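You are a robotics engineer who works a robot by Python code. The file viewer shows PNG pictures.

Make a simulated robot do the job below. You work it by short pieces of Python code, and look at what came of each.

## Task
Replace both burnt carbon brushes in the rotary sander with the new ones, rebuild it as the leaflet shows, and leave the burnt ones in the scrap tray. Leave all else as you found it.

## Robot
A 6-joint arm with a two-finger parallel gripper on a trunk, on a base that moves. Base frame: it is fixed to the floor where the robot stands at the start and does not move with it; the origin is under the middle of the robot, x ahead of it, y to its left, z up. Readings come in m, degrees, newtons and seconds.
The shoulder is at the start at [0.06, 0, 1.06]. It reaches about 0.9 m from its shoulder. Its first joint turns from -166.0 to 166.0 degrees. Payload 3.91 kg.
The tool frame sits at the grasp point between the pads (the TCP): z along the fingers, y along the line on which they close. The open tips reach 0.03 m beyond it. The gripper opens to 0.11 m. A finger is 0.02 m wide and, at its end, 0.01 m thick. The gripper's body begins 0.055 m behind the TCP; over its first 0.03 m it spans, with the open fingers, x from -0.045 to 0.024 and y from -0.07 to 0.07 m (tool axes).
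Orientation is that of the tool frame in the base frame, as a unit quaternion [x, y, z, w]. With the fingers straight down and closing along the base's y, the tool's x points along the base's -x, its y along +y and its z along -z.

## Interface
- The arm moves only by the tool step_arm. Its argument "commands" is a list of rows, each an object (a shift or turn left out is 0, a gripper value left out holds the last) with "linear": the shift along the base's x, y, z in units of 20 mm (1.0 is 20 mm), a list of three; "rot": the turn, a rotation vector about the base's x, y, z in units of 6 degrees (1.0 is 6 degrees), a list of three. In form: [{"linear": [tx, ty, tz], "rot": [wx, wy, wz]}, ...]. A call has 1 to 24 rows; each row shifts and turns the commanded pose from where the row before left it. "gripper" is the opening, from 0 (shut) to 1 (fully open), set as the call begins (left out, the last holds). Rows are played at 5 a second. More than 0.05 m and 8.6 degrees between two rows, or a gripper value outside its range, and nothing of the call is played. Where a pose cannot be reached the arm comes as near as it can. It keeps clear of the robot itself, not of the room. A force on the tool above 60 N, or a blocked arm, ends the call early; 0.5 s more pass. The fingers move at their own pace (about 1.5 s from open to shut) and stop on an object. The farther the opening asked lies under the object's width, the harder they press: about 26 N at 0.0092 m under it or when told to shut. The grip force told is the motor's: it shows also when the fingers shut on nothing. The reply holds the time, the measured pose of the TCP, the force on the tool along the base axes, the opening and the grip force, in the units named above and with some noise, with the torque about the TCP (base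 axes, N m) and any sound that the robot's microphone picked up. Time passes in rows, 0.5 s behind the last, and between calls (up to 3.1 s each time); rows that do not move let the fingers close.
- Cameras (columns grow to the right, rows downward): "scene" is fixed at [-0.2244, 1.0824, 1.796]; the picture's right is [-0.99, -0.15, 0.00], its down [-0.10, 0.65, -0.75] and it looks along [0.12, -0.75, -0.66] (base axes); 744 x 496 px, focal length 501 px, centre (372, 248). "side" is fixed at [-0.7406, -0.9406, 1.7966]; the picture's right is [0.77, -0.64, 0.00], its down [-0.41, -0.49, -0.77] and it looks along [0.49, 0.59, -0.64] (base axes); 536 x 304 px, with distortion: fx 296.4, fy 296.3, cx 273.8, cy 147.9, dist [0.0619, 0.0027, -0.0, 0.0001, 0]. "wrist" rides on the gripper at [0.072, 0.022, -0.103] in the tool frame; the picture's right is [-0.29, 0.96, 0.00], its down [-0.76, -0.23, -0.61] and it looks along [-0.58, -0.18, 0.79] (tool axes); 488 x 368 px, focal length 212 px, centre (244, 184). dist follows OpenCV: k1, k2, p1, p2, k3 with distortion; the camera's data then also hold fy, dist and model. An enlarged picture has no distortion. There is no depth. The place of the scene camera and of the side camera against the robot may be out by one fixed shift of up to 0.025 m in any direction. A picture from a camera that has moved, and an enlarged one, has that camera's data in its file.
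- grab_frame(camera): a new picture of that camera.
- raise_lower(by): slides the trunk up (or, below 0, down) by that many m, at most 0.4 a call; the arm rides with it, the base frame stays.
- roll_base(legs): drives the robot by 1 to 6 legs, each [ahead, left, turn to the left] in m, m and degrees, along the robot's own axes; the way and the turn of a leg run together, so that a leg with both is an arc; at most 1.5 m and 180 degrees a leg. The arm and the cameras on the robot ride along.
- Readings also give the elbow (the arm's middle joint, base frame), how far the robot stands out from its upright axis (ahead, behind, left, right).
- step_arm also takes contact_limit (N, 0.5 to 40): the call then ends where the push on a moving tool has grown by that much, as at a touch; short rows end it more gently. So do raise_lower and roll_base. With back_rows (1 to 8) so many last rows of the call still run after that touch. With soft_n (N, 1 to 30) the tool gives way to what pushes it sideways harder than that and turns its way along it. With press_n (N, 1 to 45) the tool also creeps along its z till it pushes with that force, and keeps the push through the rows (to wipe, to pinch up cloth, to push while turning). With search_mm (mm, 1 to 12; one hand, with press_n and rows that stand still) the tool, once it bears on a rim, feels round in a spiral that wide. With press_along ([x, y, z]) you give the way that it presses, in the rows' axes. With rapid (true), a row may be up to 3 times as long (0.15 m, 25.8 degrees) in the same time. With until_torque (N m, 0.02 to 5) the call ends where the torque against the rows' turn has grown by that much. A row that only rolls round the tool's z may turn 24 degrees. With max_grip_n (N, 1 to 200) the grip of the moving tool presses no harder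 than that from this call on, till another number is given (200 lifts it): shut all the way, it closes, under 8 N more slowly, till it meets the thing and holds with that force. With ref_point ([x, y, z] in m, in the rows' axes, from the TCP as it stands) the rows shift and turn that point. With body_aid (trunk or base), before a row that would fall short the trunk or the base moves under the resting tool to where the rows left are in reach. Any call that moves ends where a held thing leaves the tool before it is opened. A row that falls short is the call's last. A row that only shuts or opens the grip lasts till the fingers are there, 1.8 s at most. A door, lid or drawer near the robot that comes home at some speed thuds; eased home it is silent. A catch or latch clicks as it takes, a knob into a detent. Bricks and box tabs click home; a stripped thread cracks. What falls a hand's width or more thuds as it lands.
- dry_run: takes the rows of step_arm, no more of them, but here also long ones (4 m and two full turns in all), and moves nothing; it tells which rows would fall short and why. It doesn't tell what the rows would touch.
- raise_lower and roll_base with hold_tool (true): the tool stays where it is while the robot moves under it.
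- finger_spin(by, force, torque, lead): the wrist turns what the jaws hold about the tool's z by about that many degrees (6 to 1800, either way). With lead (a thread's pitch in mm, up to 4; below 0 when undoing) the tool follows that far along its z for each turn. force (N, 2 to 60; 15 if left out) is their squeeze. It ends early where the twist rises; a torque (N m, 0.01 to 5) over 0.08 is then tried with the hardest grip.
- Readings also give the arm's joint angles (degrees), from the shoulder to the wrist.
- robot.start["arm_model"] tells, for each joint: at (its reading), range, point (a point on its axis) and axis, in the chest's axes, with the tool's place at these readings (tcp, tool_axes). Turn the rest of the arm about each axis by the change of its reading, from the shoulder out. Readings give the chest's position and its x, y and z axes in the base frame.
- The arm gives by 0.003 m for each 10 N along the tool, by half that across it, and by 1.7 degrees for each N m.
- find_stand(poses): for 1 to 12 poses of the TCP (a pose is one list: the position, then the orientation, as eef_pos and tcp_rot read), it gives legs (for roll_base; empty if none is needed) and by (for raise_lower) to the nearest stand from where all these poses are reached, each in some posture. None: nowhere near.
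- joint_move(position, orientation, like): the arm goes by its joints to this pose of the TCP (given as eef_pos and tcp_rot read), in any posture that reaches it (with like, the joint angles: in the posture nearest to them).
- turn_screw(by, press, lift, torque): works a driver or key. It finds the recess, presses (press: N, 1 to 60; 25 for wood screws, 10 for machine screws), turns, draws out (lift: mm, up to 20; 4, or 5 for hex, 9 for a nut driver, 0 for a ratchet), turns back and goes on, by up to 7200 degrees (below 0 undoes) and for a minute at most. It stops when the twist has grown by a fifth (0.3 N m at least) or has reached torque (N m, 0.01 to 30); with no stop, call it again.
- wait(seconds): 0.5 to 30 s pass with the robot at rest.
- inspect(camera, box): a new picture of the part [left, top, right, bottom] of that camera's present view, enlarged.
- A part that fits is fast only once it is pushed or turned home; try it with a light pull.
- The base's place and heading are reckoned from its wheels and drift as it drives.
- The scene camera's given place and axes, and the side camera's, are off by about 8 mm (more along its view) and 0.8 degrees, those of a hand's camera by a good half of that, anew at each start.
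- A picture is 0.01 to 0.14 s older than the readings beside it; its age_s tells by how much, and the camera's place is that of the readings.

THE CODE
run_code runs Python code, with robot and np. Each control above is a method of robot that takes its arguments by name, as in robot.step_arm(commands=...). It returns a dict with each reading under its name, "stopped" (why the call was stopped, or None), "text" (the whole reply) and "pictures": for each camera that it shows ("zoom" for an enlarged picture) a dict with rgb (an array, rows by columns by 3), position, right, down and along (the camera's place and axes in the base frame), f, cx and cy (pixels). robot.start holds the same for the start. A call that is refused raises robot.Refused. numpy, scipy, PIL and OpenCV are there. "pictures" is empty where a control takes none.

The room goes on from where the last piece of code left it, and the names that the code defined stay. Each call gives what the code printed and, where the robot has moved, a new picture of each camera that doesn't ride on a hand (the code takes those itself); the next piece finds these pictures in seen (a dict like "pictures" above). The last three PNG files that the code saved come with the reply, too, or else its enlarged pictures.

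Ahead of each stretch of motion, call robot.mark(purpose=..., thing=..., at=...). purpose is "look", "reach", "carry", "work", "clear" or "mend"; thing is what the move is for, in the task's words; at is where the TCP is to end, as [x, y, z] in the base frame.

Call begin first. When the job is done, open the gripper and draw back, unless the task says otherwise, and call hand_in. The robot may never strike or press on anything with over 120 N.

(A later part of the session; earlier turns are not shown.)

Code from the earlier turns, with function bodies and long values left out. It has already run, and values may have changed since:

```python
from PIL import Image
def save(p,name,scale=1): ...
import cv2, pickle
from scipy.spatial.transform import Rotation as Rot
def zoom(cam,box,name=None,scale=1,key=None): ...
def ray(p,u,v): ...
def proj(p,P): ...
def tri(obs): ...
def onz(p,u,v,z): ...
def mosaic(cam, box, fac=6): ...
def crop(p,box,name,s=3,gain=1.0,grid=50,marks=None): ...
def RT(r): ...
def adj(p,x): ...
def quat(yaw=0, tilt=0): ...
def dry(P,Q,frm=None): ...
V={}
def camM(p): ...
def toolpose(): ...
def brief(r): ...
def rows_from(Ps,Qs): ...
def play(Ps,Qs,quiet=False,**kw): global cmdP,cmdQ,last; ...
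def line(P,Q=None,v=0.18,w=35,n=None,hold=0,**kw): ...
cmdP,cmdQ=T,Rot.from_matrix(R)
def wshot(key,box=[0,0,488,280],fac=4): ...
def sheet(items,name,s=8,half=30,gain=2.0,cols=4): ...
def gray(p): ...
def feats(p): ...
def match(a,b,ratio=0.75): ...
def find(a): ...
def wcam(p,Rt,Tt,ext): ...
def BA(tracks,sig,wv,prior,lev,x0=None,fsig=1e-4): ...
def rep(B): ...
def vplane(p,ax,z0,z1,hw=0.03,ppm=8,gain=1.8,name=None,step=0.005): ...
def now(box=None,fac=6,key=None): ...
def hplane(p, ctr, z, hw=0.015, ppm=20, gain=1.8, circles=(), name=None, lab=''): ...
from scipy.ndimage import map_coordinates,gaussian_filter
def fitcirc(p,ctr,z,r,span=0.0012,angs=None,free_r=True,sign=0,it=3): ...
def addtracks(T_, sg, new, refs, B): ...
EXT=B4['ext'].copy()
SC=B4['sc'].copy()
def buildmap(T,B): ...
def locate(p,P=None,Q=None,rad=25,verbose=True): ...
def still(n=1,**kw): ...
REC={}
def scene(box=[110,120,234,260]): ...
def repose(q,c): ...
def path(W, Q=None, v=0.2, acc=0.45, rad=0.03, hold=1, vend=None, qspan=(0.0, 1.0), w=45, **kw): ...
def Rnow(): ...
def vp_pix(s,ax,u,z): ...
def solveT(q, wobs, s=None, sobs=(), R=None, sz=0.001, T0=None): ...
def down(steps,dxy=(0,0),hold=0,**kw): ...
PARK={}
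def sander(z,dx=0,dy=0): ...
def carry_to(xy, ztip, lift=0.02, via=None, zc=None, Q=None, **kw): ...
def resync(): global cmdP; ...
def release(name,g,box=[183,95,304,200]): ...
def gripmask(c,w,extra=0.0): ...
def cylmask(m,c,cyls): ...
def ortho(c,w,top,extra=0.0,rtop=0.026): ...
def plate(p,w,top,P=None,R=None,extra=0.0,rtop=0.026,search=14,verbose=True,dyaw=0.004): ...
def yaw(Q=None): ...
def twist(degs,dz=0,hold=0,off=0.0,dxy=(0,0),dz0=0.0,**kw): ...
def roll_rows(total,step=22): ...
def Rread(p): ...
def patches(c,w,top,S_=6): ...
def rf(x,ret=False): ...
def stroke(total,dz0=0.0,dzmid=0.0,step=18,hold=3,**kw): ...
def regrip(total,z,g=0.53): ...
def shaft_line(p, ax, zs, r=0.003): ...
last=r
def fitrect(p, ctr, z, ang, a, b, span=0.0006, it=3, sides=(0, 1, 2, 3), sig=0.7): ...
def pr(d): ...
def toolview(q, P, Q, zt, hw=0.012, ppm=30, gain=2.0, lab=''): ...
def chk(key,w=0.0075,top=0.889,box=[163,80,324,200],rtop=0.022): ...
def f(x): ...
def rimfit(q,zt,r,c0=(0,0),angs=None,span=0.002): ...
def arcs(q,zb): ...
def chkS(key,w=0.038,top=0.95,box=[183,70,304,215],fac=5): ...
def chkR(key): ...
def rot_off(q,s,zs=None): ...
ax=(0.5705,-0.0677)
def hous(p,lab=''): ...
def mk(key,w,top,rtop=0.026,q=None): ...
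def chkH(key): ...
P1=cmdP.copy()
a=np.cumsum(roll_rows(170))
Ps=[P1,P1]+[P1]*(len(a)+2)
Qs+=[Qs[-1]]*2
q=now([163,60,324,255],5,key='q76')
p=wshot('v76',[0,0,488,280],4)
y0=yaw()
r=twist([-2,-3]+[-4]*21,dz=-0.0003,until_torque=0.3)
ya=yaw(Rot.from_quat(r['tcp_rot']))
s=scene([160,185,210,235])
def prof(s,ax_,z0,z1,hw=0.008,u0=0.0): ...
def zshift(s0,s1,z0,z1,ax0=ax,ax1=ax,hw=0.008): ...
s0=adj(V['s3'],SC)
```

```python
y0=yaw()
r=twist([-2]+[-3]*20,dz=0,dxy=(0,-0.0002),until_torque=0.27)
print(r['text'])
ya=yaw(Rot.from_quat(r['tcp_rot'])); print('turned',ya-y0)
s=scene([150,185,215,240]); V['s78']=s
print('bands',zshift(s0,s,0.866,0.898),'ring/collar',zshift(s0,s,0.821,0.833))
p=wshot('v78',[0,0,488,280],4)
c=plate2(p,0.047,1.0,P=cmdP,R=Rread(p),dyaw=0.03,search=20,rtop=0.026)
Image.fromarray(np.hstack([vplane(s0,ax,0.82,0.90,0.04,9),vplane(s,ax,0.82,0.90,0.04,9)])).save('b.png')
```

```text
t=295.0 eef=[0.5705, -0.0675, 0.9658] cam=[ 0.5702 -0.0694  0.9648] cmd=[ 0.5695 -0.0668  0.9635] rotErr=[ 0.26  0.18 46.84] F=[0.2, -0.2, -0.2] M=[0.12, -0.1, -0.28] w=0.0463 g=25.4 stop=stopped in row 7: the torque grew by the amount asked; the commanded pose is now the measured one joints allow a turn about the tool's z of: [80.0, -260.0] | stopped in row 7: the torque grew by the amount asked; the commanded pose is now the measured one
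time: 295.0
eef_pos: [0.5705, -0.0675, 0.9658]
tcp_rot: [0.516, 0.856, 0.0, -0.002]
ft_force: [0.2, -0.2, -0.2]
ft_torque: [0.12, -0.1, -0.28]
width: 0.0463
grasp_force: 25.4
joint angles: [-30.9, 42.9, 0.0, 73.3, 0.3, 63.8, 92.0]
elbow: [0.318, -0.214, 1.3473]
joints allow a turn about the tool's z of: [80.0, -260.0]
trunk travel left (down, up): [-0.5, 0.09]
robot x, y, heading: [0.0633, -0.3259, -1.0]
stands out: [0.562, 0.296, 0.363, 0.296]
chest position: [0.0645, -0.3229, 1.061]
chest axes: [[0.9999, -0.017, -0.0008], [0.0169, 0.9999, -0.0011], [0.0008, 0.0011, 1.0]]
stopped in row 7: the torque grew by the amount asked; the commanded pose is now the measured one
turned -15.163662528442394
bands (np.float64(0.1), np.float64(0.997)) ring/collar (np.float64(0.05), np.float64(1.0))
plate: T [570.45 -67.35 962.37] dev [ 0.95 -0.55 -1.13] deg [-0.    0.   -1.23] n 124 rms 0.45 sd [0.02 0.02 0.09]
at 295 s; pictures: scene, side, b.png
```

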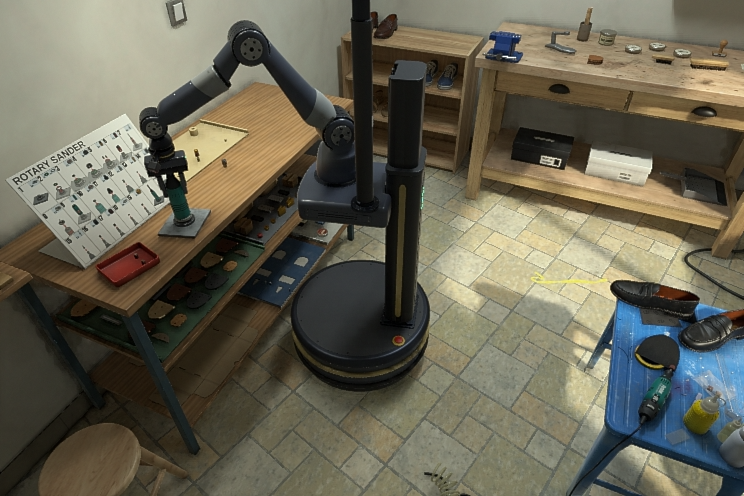

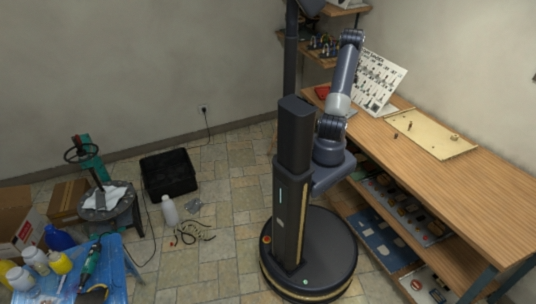

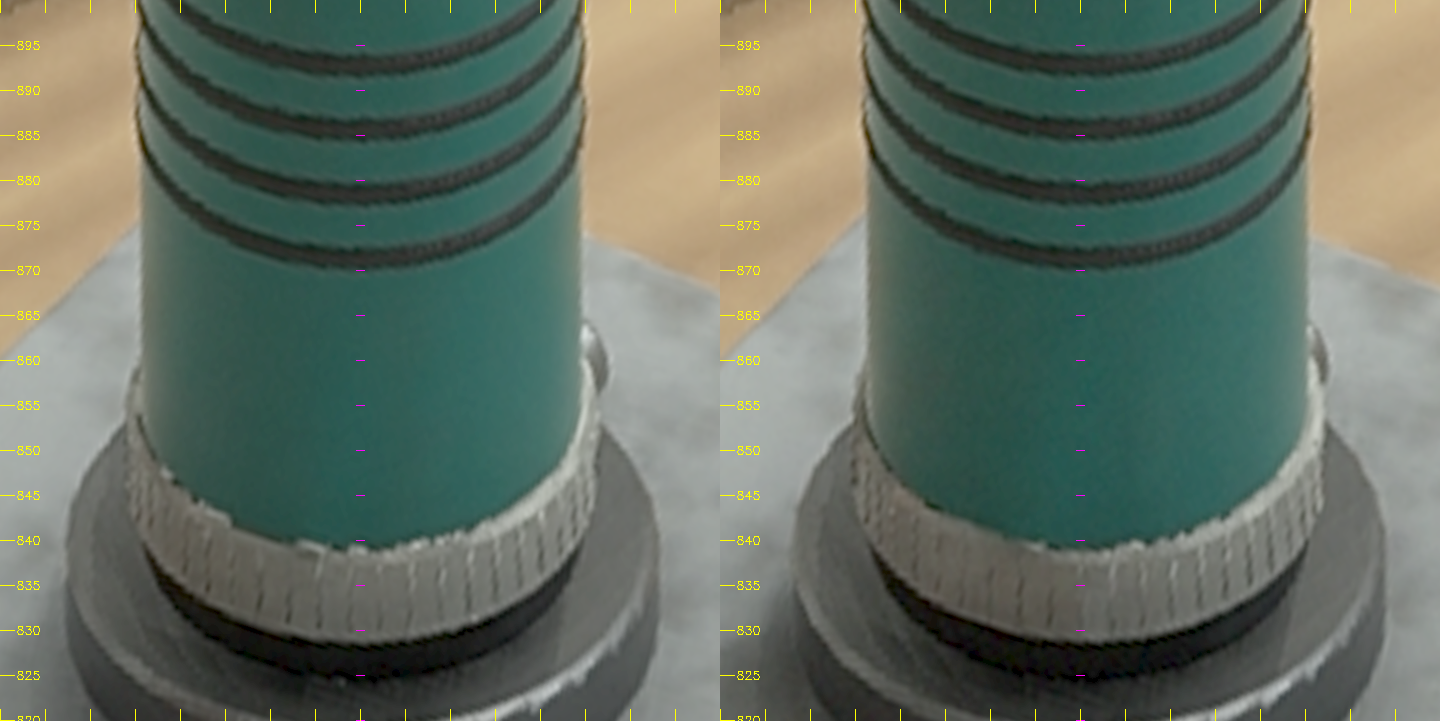

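```python
q=repose(now([163,60,324,255],5),c); V['q78']=q
def unwrap(q,ctr,r,z0,z1,a0,a1,ppd=10,ppm=20,gain=1.8):
    A=np.radians(np.arange(a0,a1,1/ppd)); Zs=np.arange(z1,z0,-0.001/ppm)
    P=np.stack([ctr[0]+r*np.cos(A)[None]+0*Zs[:,None],ctr[1]+r*np.sin(A)[None]+0*Zs[:,None],Zs[:,None]+0*A[None]],-1)
    uv=(proj(q,P)-0.5).astype(np.float32); im=cv2.remap(q['rgb'],uv[...,0],uv[...,1],cv2.INTER_CUBIC)
    im=np.clip(255*(im/255.)**(1/gain),0,255).astype(np.uint8)
    for a in range(int(np.ceil(a0/10))*10,int(a1),10):
        X=int((a-a0)*ppd); cv2.line(im,(X,0),(X,10),(255,255,0),1); cv2.putText(im,str(a),(X+2,22),0,0.45,(255,255,0),1)
    return im
p0=REC['housing']['img']; c0=plate2(p0,0.058,1.0,P=REC['housing']['cmd'],R=Rread(p0) if 'position' in p0 else quat(0).as_matrix(),dyaw=0.03,search=20,rtop=0.026)
az0=np.degrees(np.arctan2(c0['position'][1]+0.0673,c0['position'][0]-0.5704))%360; az=np.degrees(np.arctan2(q['position'][1]+0.0673,q['position'][0]-0.5704))%360; print(az0,az)
i0=unwrap(c0,(0.5704,-0.0673),0.0242,0.92,0.95,60,230,ppd=9,ppm=8); i1=unwrap(q,(0.5704,-0.0673),0.0242,0.92,0.95,60,230,ppd=9,ppm=8)
Image.fromarray(np.vstack([i0,i1])).save('a.png')
s1=scene([150,160,215,240])
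j0=unwrap(s0,(0.5705,-0.0668),0.0244,0.925,0.95,60,190,ppd=9,ppm=8); j1=unwrap(s1,(0.5696,-0.0672),0.0244,0.925,0.95,60,190,ppd=9,ppm=8)
Image.fromarray(np.vstack([j0,j1])).save('b.png')
r=robot.grab_frame(camera='wrist'); print(r['text'])
```

```text
plate: T [569.47 -65.77 962.98] dev [-0.03  1.03 -0.52] deg [-0.   -0.    0.04] n 177 rms 0.19 sd [0.02 0.02 0.06]
159.42415684284288 96.81486687583175
taken
at 295 s; pictures: a.png, b.png
```

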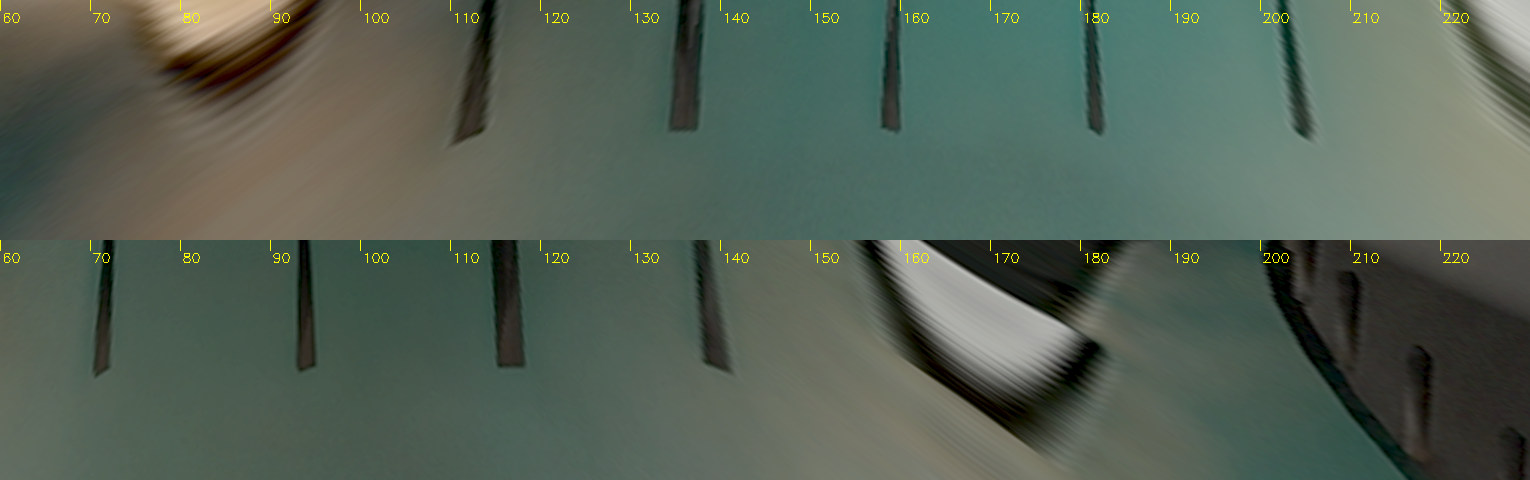

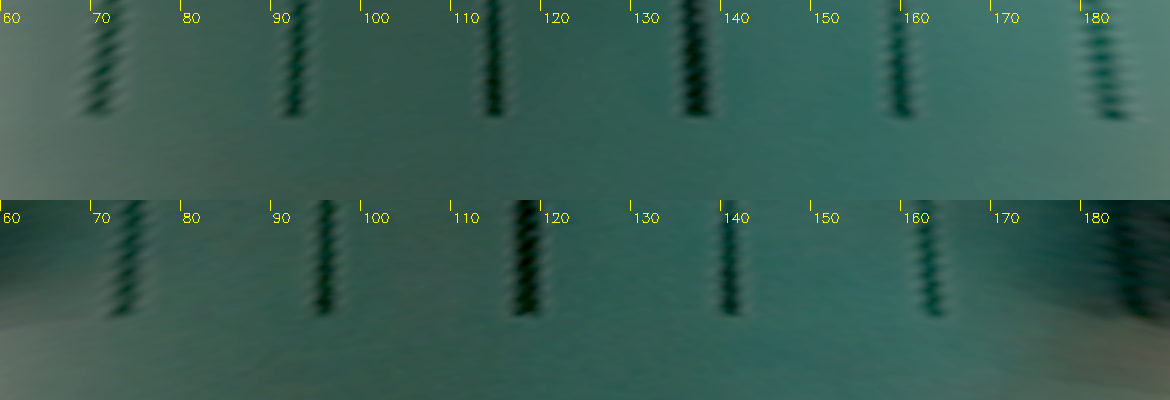

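```python
Rm=Rot.from_quat(last['tcp_rot']); ym=(yaw(Rm)+yaw(Rot.from_matrix(Rread(V['v78']))))/2; print(yaw(Rm),ym)
cmdQ=quat(ym)
r=twist([-0.5]*4,hold=2,until_torque=0.75)
print(r['text']); print('turned',yaw(Rot.from_quat(r['tcp_rot']))-ym)
```

```text
-62.16366252844252 -62.142851254827576
t=296.7 eef=[0.5704, -0.0675, 0.9657] cam=[ 0.5691 -0.0677  0.9655] cmd=[ 0.5695 -0.0668  0.9635] rotErr=[0.02 0.12 1.42] F=[2.0, -3.1, 2.8] M=[0.16, -0.17, 0.3] w=0.0463 g=25.1 stop=None mean force: [3.06, -1.89, 1.88] | joints allow a turn about the tool's z of: [80.0, -260.0]
time: 296.7
eef_pos: [0.5704, -0.0675, 0.9657]
tcp_rot: [0.521, 0.854, 0.001, -0.002]
ft_force: [2.0, -3.1, 2.8]
mean force: [3.06, -1.89, 1.88]
ft_torque: [0.16, -0.17, 0.3]
width: 0.0463
grasp_force: 25.1
joint angles: [-31.0, 42.9, 0.0, 73.4, 0.2, 63.6, 92.6]
elbow: [0.318, -0.214, 1.3473]
joints allow a turn about the tool's z of: [80.0, -260.0]
trunk travel left (down, up): [-0.5, 0.09]
robot x, y, heading: [0.0633, -0.3259, -1.0]
stands out: [0.562, 0.296, 0.364, 0.296]
chest position: [0.0647, -0.3232, 1.0609]
chest axes: [[0.9999, -0.017, -0.001], [0.017, 0.9999, -0.0009], [0.001, 0.0009, 1.0]]
turned -0.629446218591994
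at 297 s; pictures: scene, side
```

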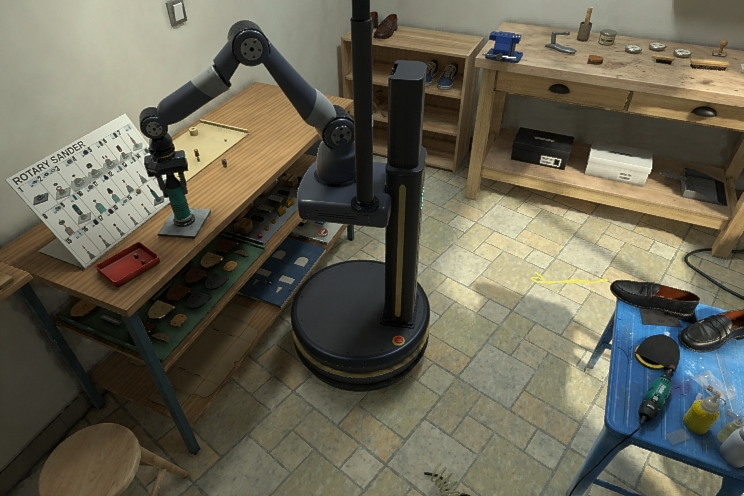

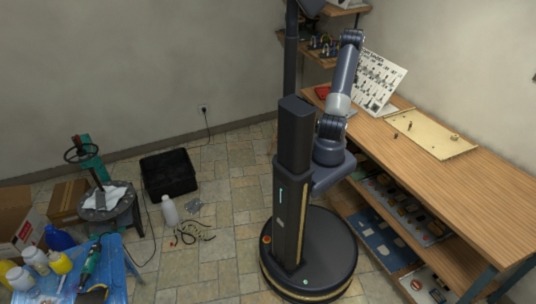

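```python
p=wshot('v79',[0,0,488,280],4)
c=plate2(p,0.047,1.0,P=cmdP,R=Rread(p),dyaw=0.03,search=20,rtop=0.026)
c78=plate2(V['v78'],0.047,1.0,P=cmdP,R=Rread(V['v78']),dyaw=0.03,search=20,rtop=0.026)
print('hand yaw in plate frame',yaw(Rot.from_matrix(c78['Rt'])),yaw(Rot.from_matrix(c['Rt'])),'read',yaw(Rot.from_matrix(Rread(V['v78']))),yaw(Rot.from_matrix(Rread(p))))
q=repose(now([163,60,324,255],5),c); V['q79']=q
def slots(q,a0,a1,r=0.0242):
    A=np.arange(a0,a1,0.02); Zs=np.linspace(0.936,0.942,13)
    P=np.stack([0.5704+r*np.cos(np.radians(A))[None]+0*Zs[:,None],-0.0673+r*np.sin(np.radians(A))[None]+0*Zs[:,None],Zs[:,None]+0*A[None]],-1); uv=proj(q,P)-0.5
    g=map_coordinates(q['rgb'][...,1].astype(float),[uv[...,1],uv[...,0]],order=1).mean(0); base=np.interp(A,[A[0],A[-1]],[g[:40].mean(),g[-40:].mean()]); w=np.maximum(base-g-3,0)
    return round(float((A*w).sum()/w.sum()),2)
for k in ('q78','q79'): print(k,slots(V[k],66,77),slots(V[k],89,99),slots(V[k],111,122))
s=scene([150,185,215,240])
def splate(sa,sb):
    g=lambda s_: cv2.GaussianBlur(hplane(s_,(0.57,-0.0675),0.8294,0.1,4,1.0).mean(-1).astype(np.float32),(0,0),1)
    a,b=g(sa),g(sb); m=np.zeros(a.shape,np.uint8); m[40:-40,40:-40]=255
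    yy,xx=np.mgrid[:a.shape[0],:a.shape[1]]; m[(xx-400)**2+(yy-400)**2<170**2]=0; m[(xx>300)&(yy<470)&(np.abs((xx-400)*0.568+(yy-400)*0.823)<190)]=0
    return a,b,m
print([k for k in V if k[0]=='s'])
```

```text
plate: T [570.34 -67.02 962.38] dev [ 0.84 -0.22 -1.12] deg [-0.    0.   -1.18] n 123 rms 0.44 sd [0.02 0.02 0.09]
plate: T [570.45 -67.35 962.37] dev [ 0.95 -0.55 -1.13] deg [-0.    0.   -1.23] n 124 rms 0.45 sd [0.02 0.02 0.09]
hand yaw in plate frame -63.347954625285375 -63.85965377024615 read -62.12203998121263 -62.6845988304574
q78 71.43 93.91 116.45
q79 70.9 93.44 116.09
['s2', 's3', 'sall', 's4', 's8', 's28', 's37', 's38', 's40', 's41', 's42', 's43', 's46', 's47', 's49', 's50', 's51', 's52', 's53', 's55', 's56', 's57', 's58', 's61', 's62', 's63', 's64', 's65', 's68', 's69', 's70', 's71', 's72', 's74', 's75', 's77', 's78']
at 297 s; pictures: 2473_zoom.png, 2474_zoom.png, 2476_zoom.png
```

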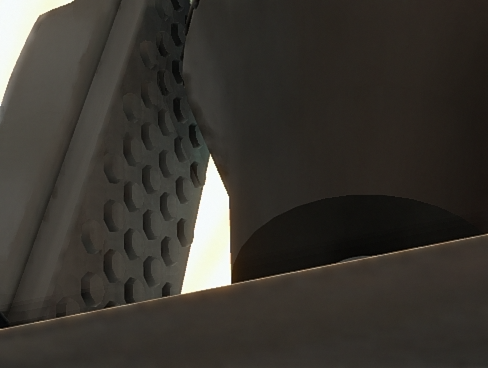

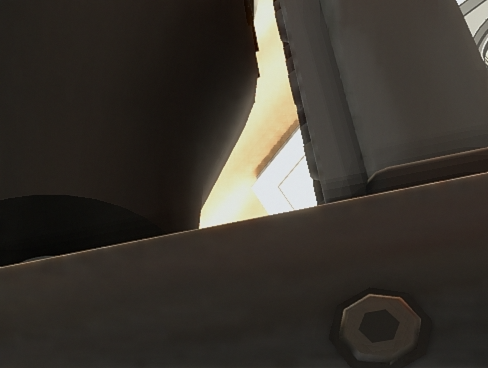

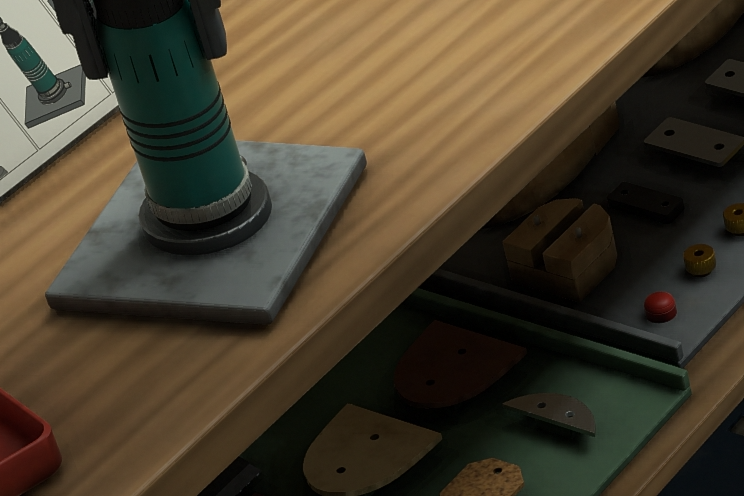

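```python
y0=yaw(Rot.from_quat(last['tcp_rot']))
r=twist([-0.6]*24,dxy=(0.0003,-0.0002),until_torque=0.14)
print(r['text']); ya=yaw(Rot.from_quat(r['tcp_rot'])); print('turned',ya-y0)
p=wshot('v80',[0,0,488,280],4)
if r['stopped']: cmdQ=quat((ya+yaw(Rot.from_matrix(Rread(p))))/2)
c=plate2(p,0.047,1.0,P=cmdP,R=Rread(p),dyaw=0.03,search=20,rtop=0.026)
q=repose(now([163,60,324,255],5),c); V['q80']=q
Image.fromarray(np.vstack([unwrap(V[k],(0.5704,-0.0673),0.0242,0.93,0.95,40,150,ppd=9,ppm=8) for k in ('q79','q80')])).save('a.png')
s=scene([150,185,215,240]); print('bands',zshift(s0,s,0.866,0.898),'ring/collar',zshift(s0,s,0.821,0.833))
```

```text
t=297.9 eef=[0.5704, -0.0675, 0.9657] cam=[ 0.5696 -0.0682  0.9651] cmd=[ 0.5698 -0.067   0.9635] rotErr=[ 0.04  0.16 14.48] F=[0.9, 1.1, -0.1] M=[-0.14, 0.13, 0.0] w=0.0463 g=25.7 stop=stopped in row 3: the torque grew by the amount asked; the commanded pose is now the measured one joints allow a turn about the tool's z of: [70.0, -260.0] | stopped in row 3: the torque grew by the amount asked; the commanded pose is now the measured one
time: 297.9
eef_pos: [0.5704, -0.0675, 0.9657]
tcp_rot: [0.531, 0.847, 0.001, -0.002]
ft_force: [0.9, 1.1, -0.1]
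ft_torque: [-0.14, 0.13, 0.0]
width: 0.0463
grasp_force: 25.7
joint angles: [-30.9, 42.9, 0.0, 73.4, 0.2, 63.7, 94.0]
elbow: [0.318, -0.214, 1.3473]
joints allow a turn about the tool's z of: [70.0, -260.0]
trunk travel left (down, up): [-0.5, 0.09]
robot x, y, heading: [0.0632, -0.3259, -1.0]
stands out: [0.562, 0.296, 0.364, 0.296]
chest position: [0.0645, -0.3229, 1.0609]
chest axes: [[0.9999, -0.0169, -0.0008], [0.0169, 0.9999, -0.0012], [0.0008, 0.0011, 1.0]]
stopped in row 3: the torque grew by the amount asked; the commanded pose is now the measured one
turned -1.3964804966092714
plate: T [570.5  -67.06 962.27] dev [ 0.7  -0.06 -1.23] deg [-0.    0.   -1.13] n 121 rms 0.52 sd [0.02 0.02 0.1 ]
bands (np.float64(0.05), np.float64(0.998)) ring/collar (np.float64(0.05), np.float64(1.0))
at 298 s; pictures: scene, side, a.png
```

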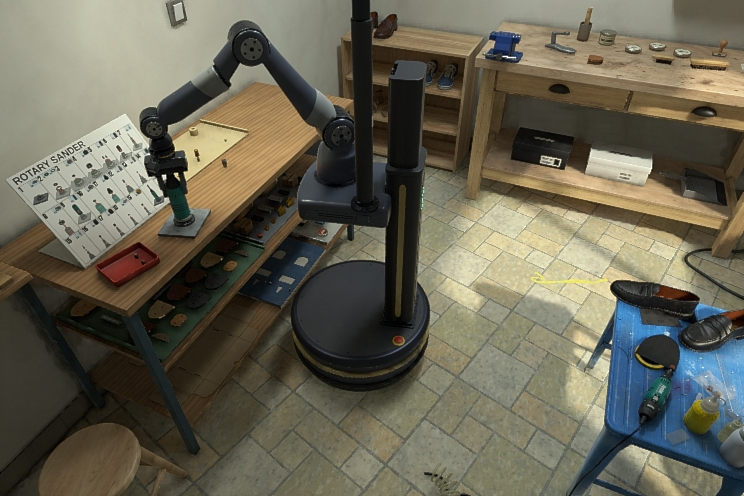

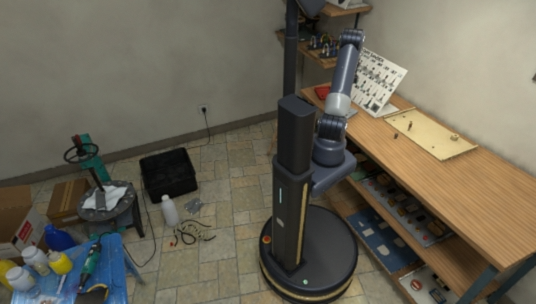

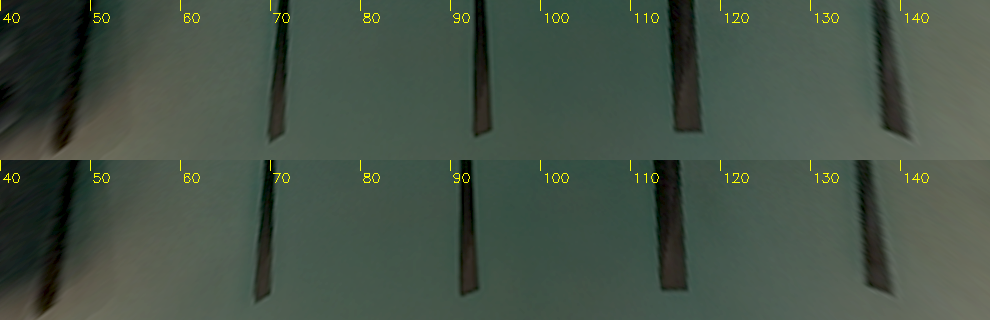

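```python
cmdP=np.array([0.5700,-0.0678,0.9653]); cmdQ=Rot.from_euler('y',0.08,degrees=True)*cmdQ
robot.mark(purpose='clear',thing='housing',at=[0.57,-0.0678,1.06])
still(1,gripper=0.53)
pk=PARK['spindle group']; tgt=pk['cmd'].copy()
robot.mark(purpose='reach',thing='spindle',at=[float(v) for v in tgt])
W=[[cmdP[0],cmdP[1],1.085],[0.573,-0.22,1.05],[tgt[0],tgt[1],0.93],tgt]
Ps,Qs=path(W,quat(0),v=0.22,acc=0.5,rad=[0.028,0.08,0.04],qspan=(0.15,0.85),plan=True); print(len(Ps))
for P_,Q_ in zip(Ps,Qs): print(np.round(P_,4),round(yaw(Q_),1))
Image.fromarray(np.hstack([crop(pk['held'],[0,0,2000,2000],None,1.1,1.8),crop(pk['img'],[0,0,2000,2000],None,1.1,1.8)])).save('b.png')
crop(REC['cnut_up']['img'],[0,0,2000,2000],'c.png',1.2,1.8)
```

```text
t=298.5 eef=[0.5704, -0.0677, 0.9659] cam=[ 0.5696 -0.0684  0.9653] cmd=[ 0.57   -0.0678  0.9653] rotErr=[-0.04  0.14  0.02] F=[0.0, 0.5, 0.6] M=[0.0, 0.01, -0.02] w=0.058 g=0.0 stop=None mean force: [-0.04, 0.07, -0.17] | joints allow a turn about the tool's z of: [70.0, -260.0]
20
[ 0.57   -0.0678  0.9761] -64.1
[ 0.57   -0.0678  1.0059] -64.1
[ 0.57   -0.0678  1.0358] -64.1
[ 0.57   -0.0678  1.0577] -64.0
[ 0.5701 -0.0738  1.0711] -63.3
[ 0.5705 -0.0917  1.0763] -61.7
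[ 0.5712 -0.1276  1.0712] -56.8
[ 0.5719 -0.167   1.0616] -48.9
[ 0.5725 -0.1999  1.051 ] -40.9
[ 0.573  -0.2298  1.0389] -32.9
[ 0.5734 -0.2587  1.025 ] -25.0
[ 0.5737 -0.2881  1.0083] -17.0
[ 0.574  -0.3215  0.9879] -9.0
[ 0.5744 -0.3579  0.9656] -2.7
[ 0.5747 -0.388   0.9468] -0.2
[ 0.5749 -0.4072  0.9257] 0.0
[ 0.575  -0.4154  0.9   ] 0.0
[ 0.575  -0.416   0.8793] 0.0
[ 0.575  -0.416   0.8665] 0.0
[ 0.575  -0.416   0.8617] 0.0
at 299 s; pictures: scene, side, b.png, c.png
```

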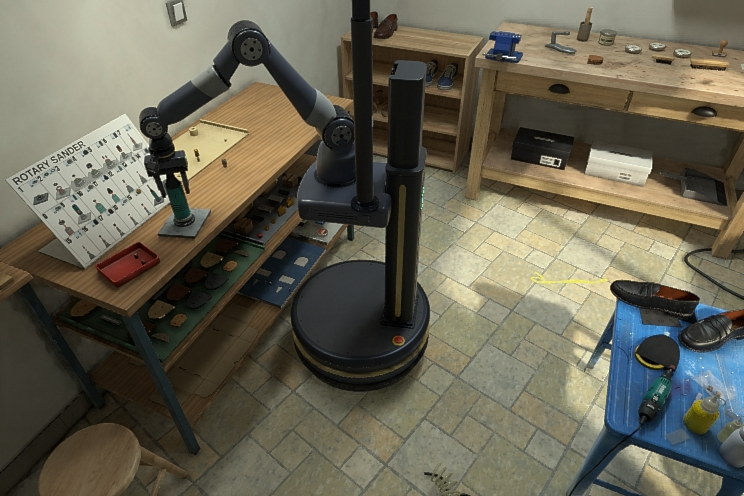

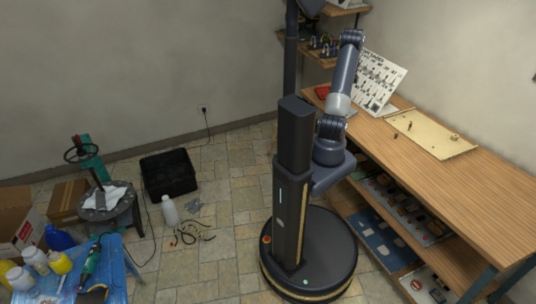

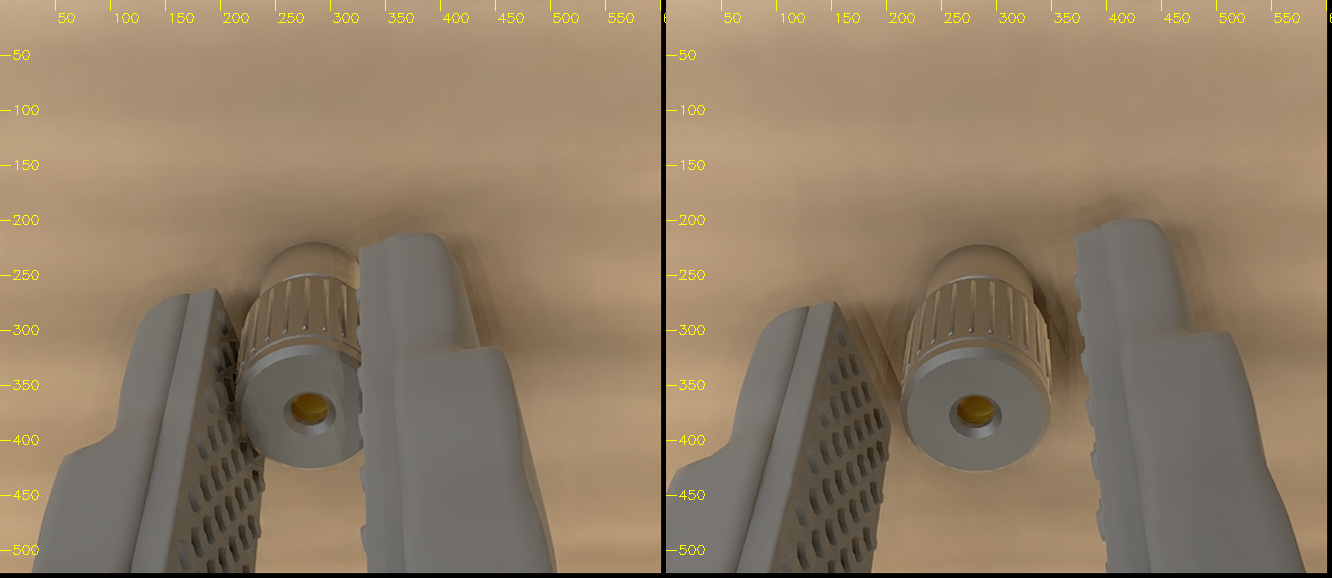

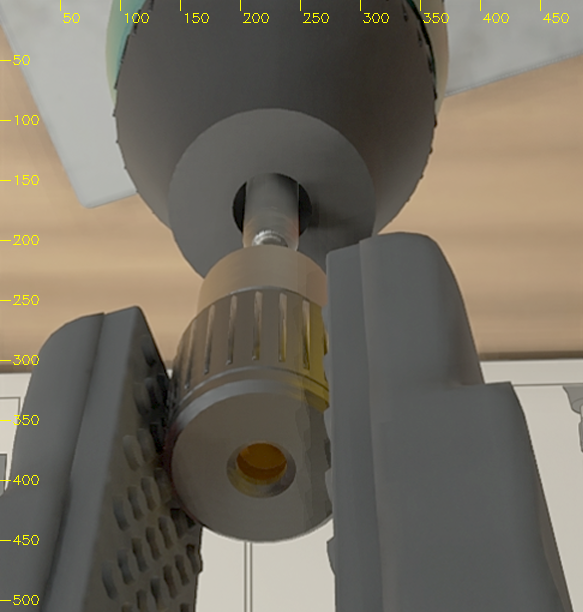

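```python
cmdP=np.array([0.5699,-0.0667,0.9637])
W=[[cmdP[0],cmdP[1],1.085],[0.573,-0.22,1.05],[tgt[0],tgt[1],0.93],tgt+[0,0,0.001]]
path(W,quat(0),v=0.22,acc=0.5,rad=[0.028,0.08,0.04],qspan=(0.15,0.85),hold=1)
q=now(pk['box'],5,key='q81')
def spin(p,lab='',zt=0.0138):
    c=wcam(p,quat(0).as_matrix(),np.zeros(3),EXT)
    a,ra=fitcirc(c,(0,0.0003),-zt,0.003,span=0.002)
    a,ra=fitcirc(c,a[:2],-zt,0.003,span=0.0004)
    t,rt=fitcirc(c,a[:2],-zt,0.0074,span=0.0006,angs=list(range(-60,40,4)))
    b,rb=fitcirc(c,a[:2],-zt-0.0297,0.0063,span=0.001,angs=range(140,250,4),free_r=False)
    print(lab,'hole',np.round(a*1000,2),round(ra,3),'rim',np.round(t*1000,2),'bottom',np.round(b*1000,2),round(rb,3))
    return np.hstack([hplane(c,(0,0),-zt,0.014,14,2.0,circles=[a,t],lab=lab),hplane(c,(0,0),-zt-0.0297,0.014,14,2.0,circles=[b])])
Image.fromarray(np.vstack([np.hstack([spin(REC['cnut']['img'],'seated'),spin(pk['held'],'held')]),np.hstack([spin(pk['img'],'free'),spin(q,'now')])])).save('a.png')
```

```text
rows 21
t=303.5 eef=[0.5764, -0.4189, 0.8643] cam=[ 0.5773 -0.4181  0.864 ] cmd=[ 0.575  -0.416   0.8627] rotErr=[0.03 0.24 0.08] F=[-0.6, 0.4, -0.3] M=[-0.02, -0.01, 0.0] w=0.058 g=0.0 stop=None joints allow a turn about the tool's z of: [180.0, -160.0]
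seated hole [ 0.14 -0.44  3.  ] 0.015 rim [ 0.09 -0.3   8.04] bottom [-0.48 -0.85  6.3 ] 0.048
held hole [ 0.62 -0.06  3.01] 0.019 rim [ 0.46 -0.09  7.89] bottom [-0.2 -0.2  6.3] 0.06
free hole [ 0.94 -0.17  3.03] 0.022 rim [ 0.82 -0.15  7.89] bottom [ 0.11 -0.27  6.3 ] 0.051
now hole [-1.35  2.36  2.96] 0.021 rim [-1.87  2.76  8.27] bottom [-1.7   2.12  6.3 ] 0.047
at 304 s; pictures: scene, side, a.png
```

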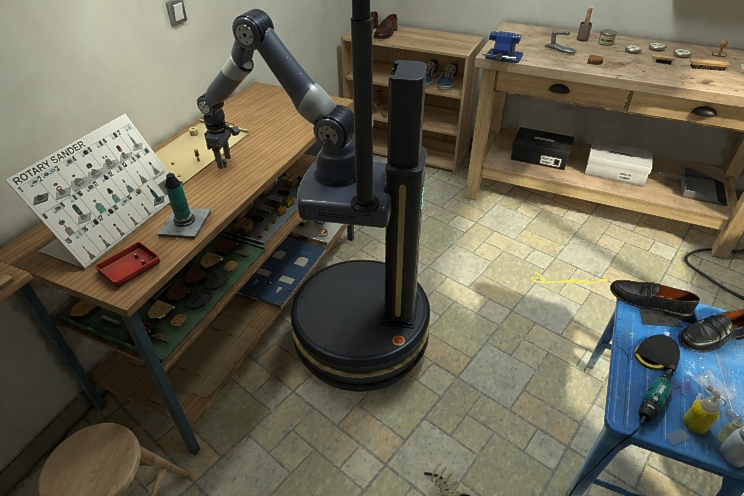

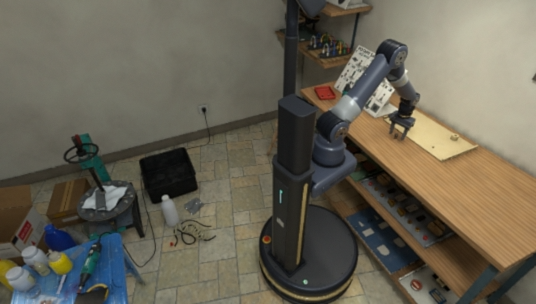

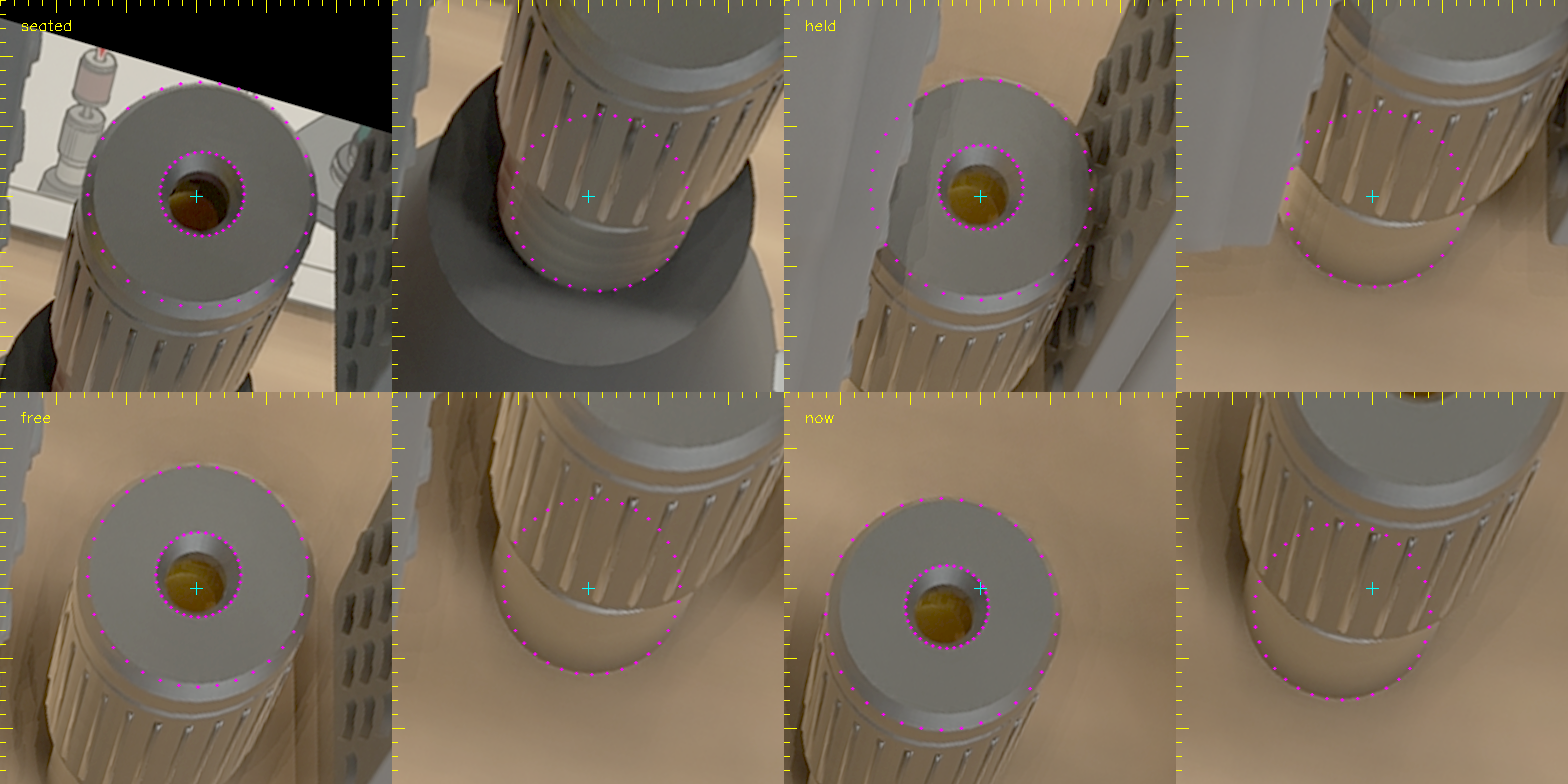

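```python
line(cmdP+[0.0001,0.0015,-0.0022],n=2,hold=1,gripper=0.22)
q=now(pk['box'],5,key='q82')
Image.fromarray(np.hstack([spin(pk['held'],'held'),spin(q,'now')])).save('a.png')
```

```text
t=304.2 eef=[0.5758, -0.415, 0.8615] cam=[ 0.5757 -0.416   0.8611] cmd=[ 0.5751 -0.4145  0.8605] rotErr=[-0.01  0.24 -0.03] F=[-0.8, 0.5, -0.3] M=[0.0, -0.01, 0.02] w=0.0243 g=0.1 stop=None joints allow a turn about the tool's z of: [180.0, -160.0]
held hole [ 0.62 -0.06  3.01] 0.019 rim [ 0.46 -0.09  7.89] bottom [-0.2 -0.2  6.3] 0.06
now hole [ 1.01 -1.59  3.04] 0.014 rim [ 1.03 -1.6   7.8 ] bottom [ 0.19 -1.67  6.3 ] 0.05
at 304 s; pictures: scene, side, a.png
```

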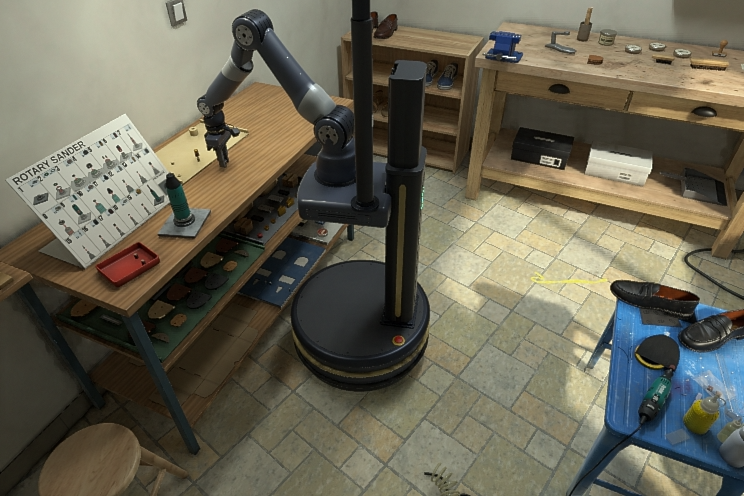

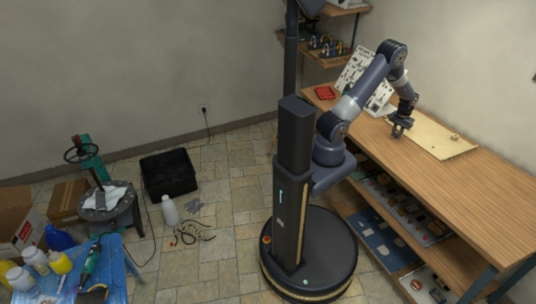

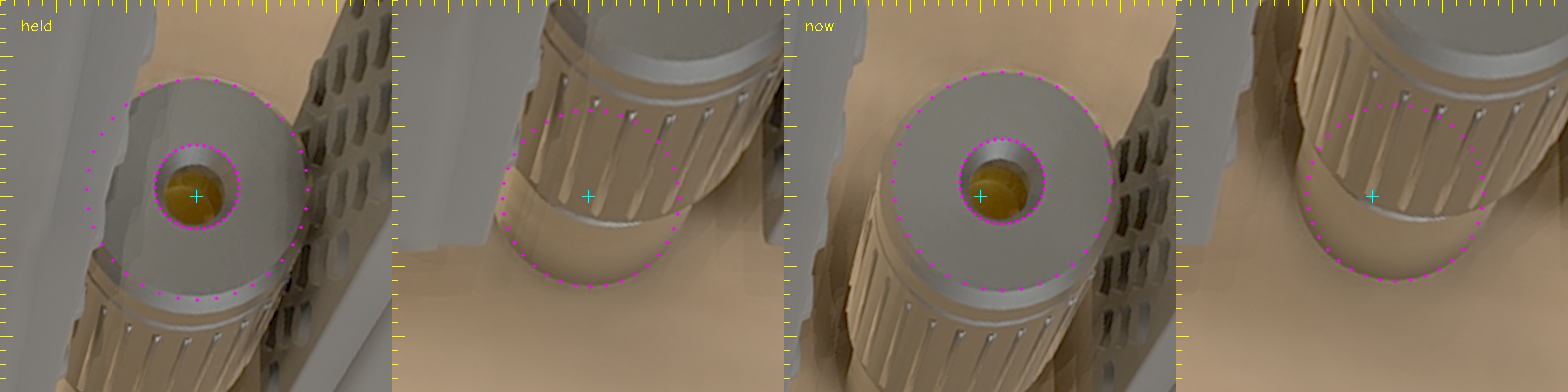

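```python
P1=cmdP+[0.0002,-0.0012,0]
play([P1],[cmdQ],quiet=True)
still(1,gripper=0.0)
q=now(pk['box'],5,key='q83'); im1=spin(q,'gripped')
assert 0.014<last['width']<0.018
robot.mark(purpose='carry',thing='spindle',at=[0.5695,-0.0668,1.048])
tgt=np.array([0.5693,-0.0668,1.0620])
W=[[cmdP[0],cmdP[1],0.93],[0.572,-0.22,1.07],[tgt[0],tgt[1],1.092],tgt]
Ps,Qs=path(W,v=0.22,acc=0.5,rad=[0.04,0.08,0.025],plan=True); print(len(Ps))
print(np.round(np.array(Ps)[-9:],4))
play(Ps+[Ps[-1]],Qs+[Qs[-1]])
def chkN(key,w=0.016):
    p=wshot('v'+key,[0,0,488,280],4); c=locate(p)
    q=repose(now([193,75,294,190],6),c); V['q'+key]=q; V['s'+key]=scene([145,135,200,200]); return q
q=chkN('84')
Image.fromarray(np.hstack([im1,spin(q,'hover')])).save('a.png')
crop(q,[0,0,2000,2000],'b.png',1.5,1.8)
Image.fromarray(np.hstack([vplane(REC['cnut_up']['s'],ax,0.99,1.06,0.025,12),vplane(V['s84'],ax,0.99,1.06,0.025,12)])).save('c.png')
```

```text
t=305.4 eef=[0.5752, -0.4162, 0.8626] cam=[ 0.5752 -0.4175  0.8615] cmd=[ 0.5753 -0.4157  0.8605] rotErr=[-0.15  0.5   0.12] F=[0.2, -0.3, -0.1] M=[0.0, 0.0, 0.05] w=0.0164 g=26.1 stop=None mean force: [-0.08, -0.06, 0.04] | joints allow a turn about the tool's z of: [180.0, -160.0]
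gripped hole [0.3  0.2  2.33] 0.077 rim [-3.02  1.25 10.63] bottom [ 0.38 -0.24  6.3 ] 0.071
16
[[ 0.5723 -0.2373  1.0521]
 [ 0.5716 -0.1972  1.0684]
 [ 0.5709 -0.1571  1.0787]
 [ 0.5703 -0.1233  1.0839]
 [ 0.5698 -0.0972  1.0876]
 [ 0.5695 -0.0787  1.0879]
 [ 0.5693 -0.0688  1.0788]
 [ 0.5693 -0.0668  1.0667]
 [ 0.5693 -0.0668  1.062 ]]
t=309.5 eef=[0.5716, -0.0672, 1.0645] cam=[ 0.5704 -0.067   1.0643] cmd=[ 0.5693 -0.0668  1.062 ] rotErr=[-0.09  0.38  0.08] F=[-0.1, 0.1, -1.3] M=[0.0, 0.03, -0.02] w=0.0164 g=25.7 stop=None joints allow a turn about the tool's z of: [140.0, -200.0]
located [ 569.78  -66.12 1063.3 ] dev mm [0.48 0.68 1.3 ] deg [-0.03  0.33  0.04] inl 85 / 123 sd [0.11 0.07 0.07]
hover hole [ 1.13 -0.08  3.  ] 0.023 rim [0.58 0.14 8.52] bottom [ 0.47 -0.41  6.3 ] 0.063
at 310 s; pictures: scene, side, a.png, b.png, c.png
```

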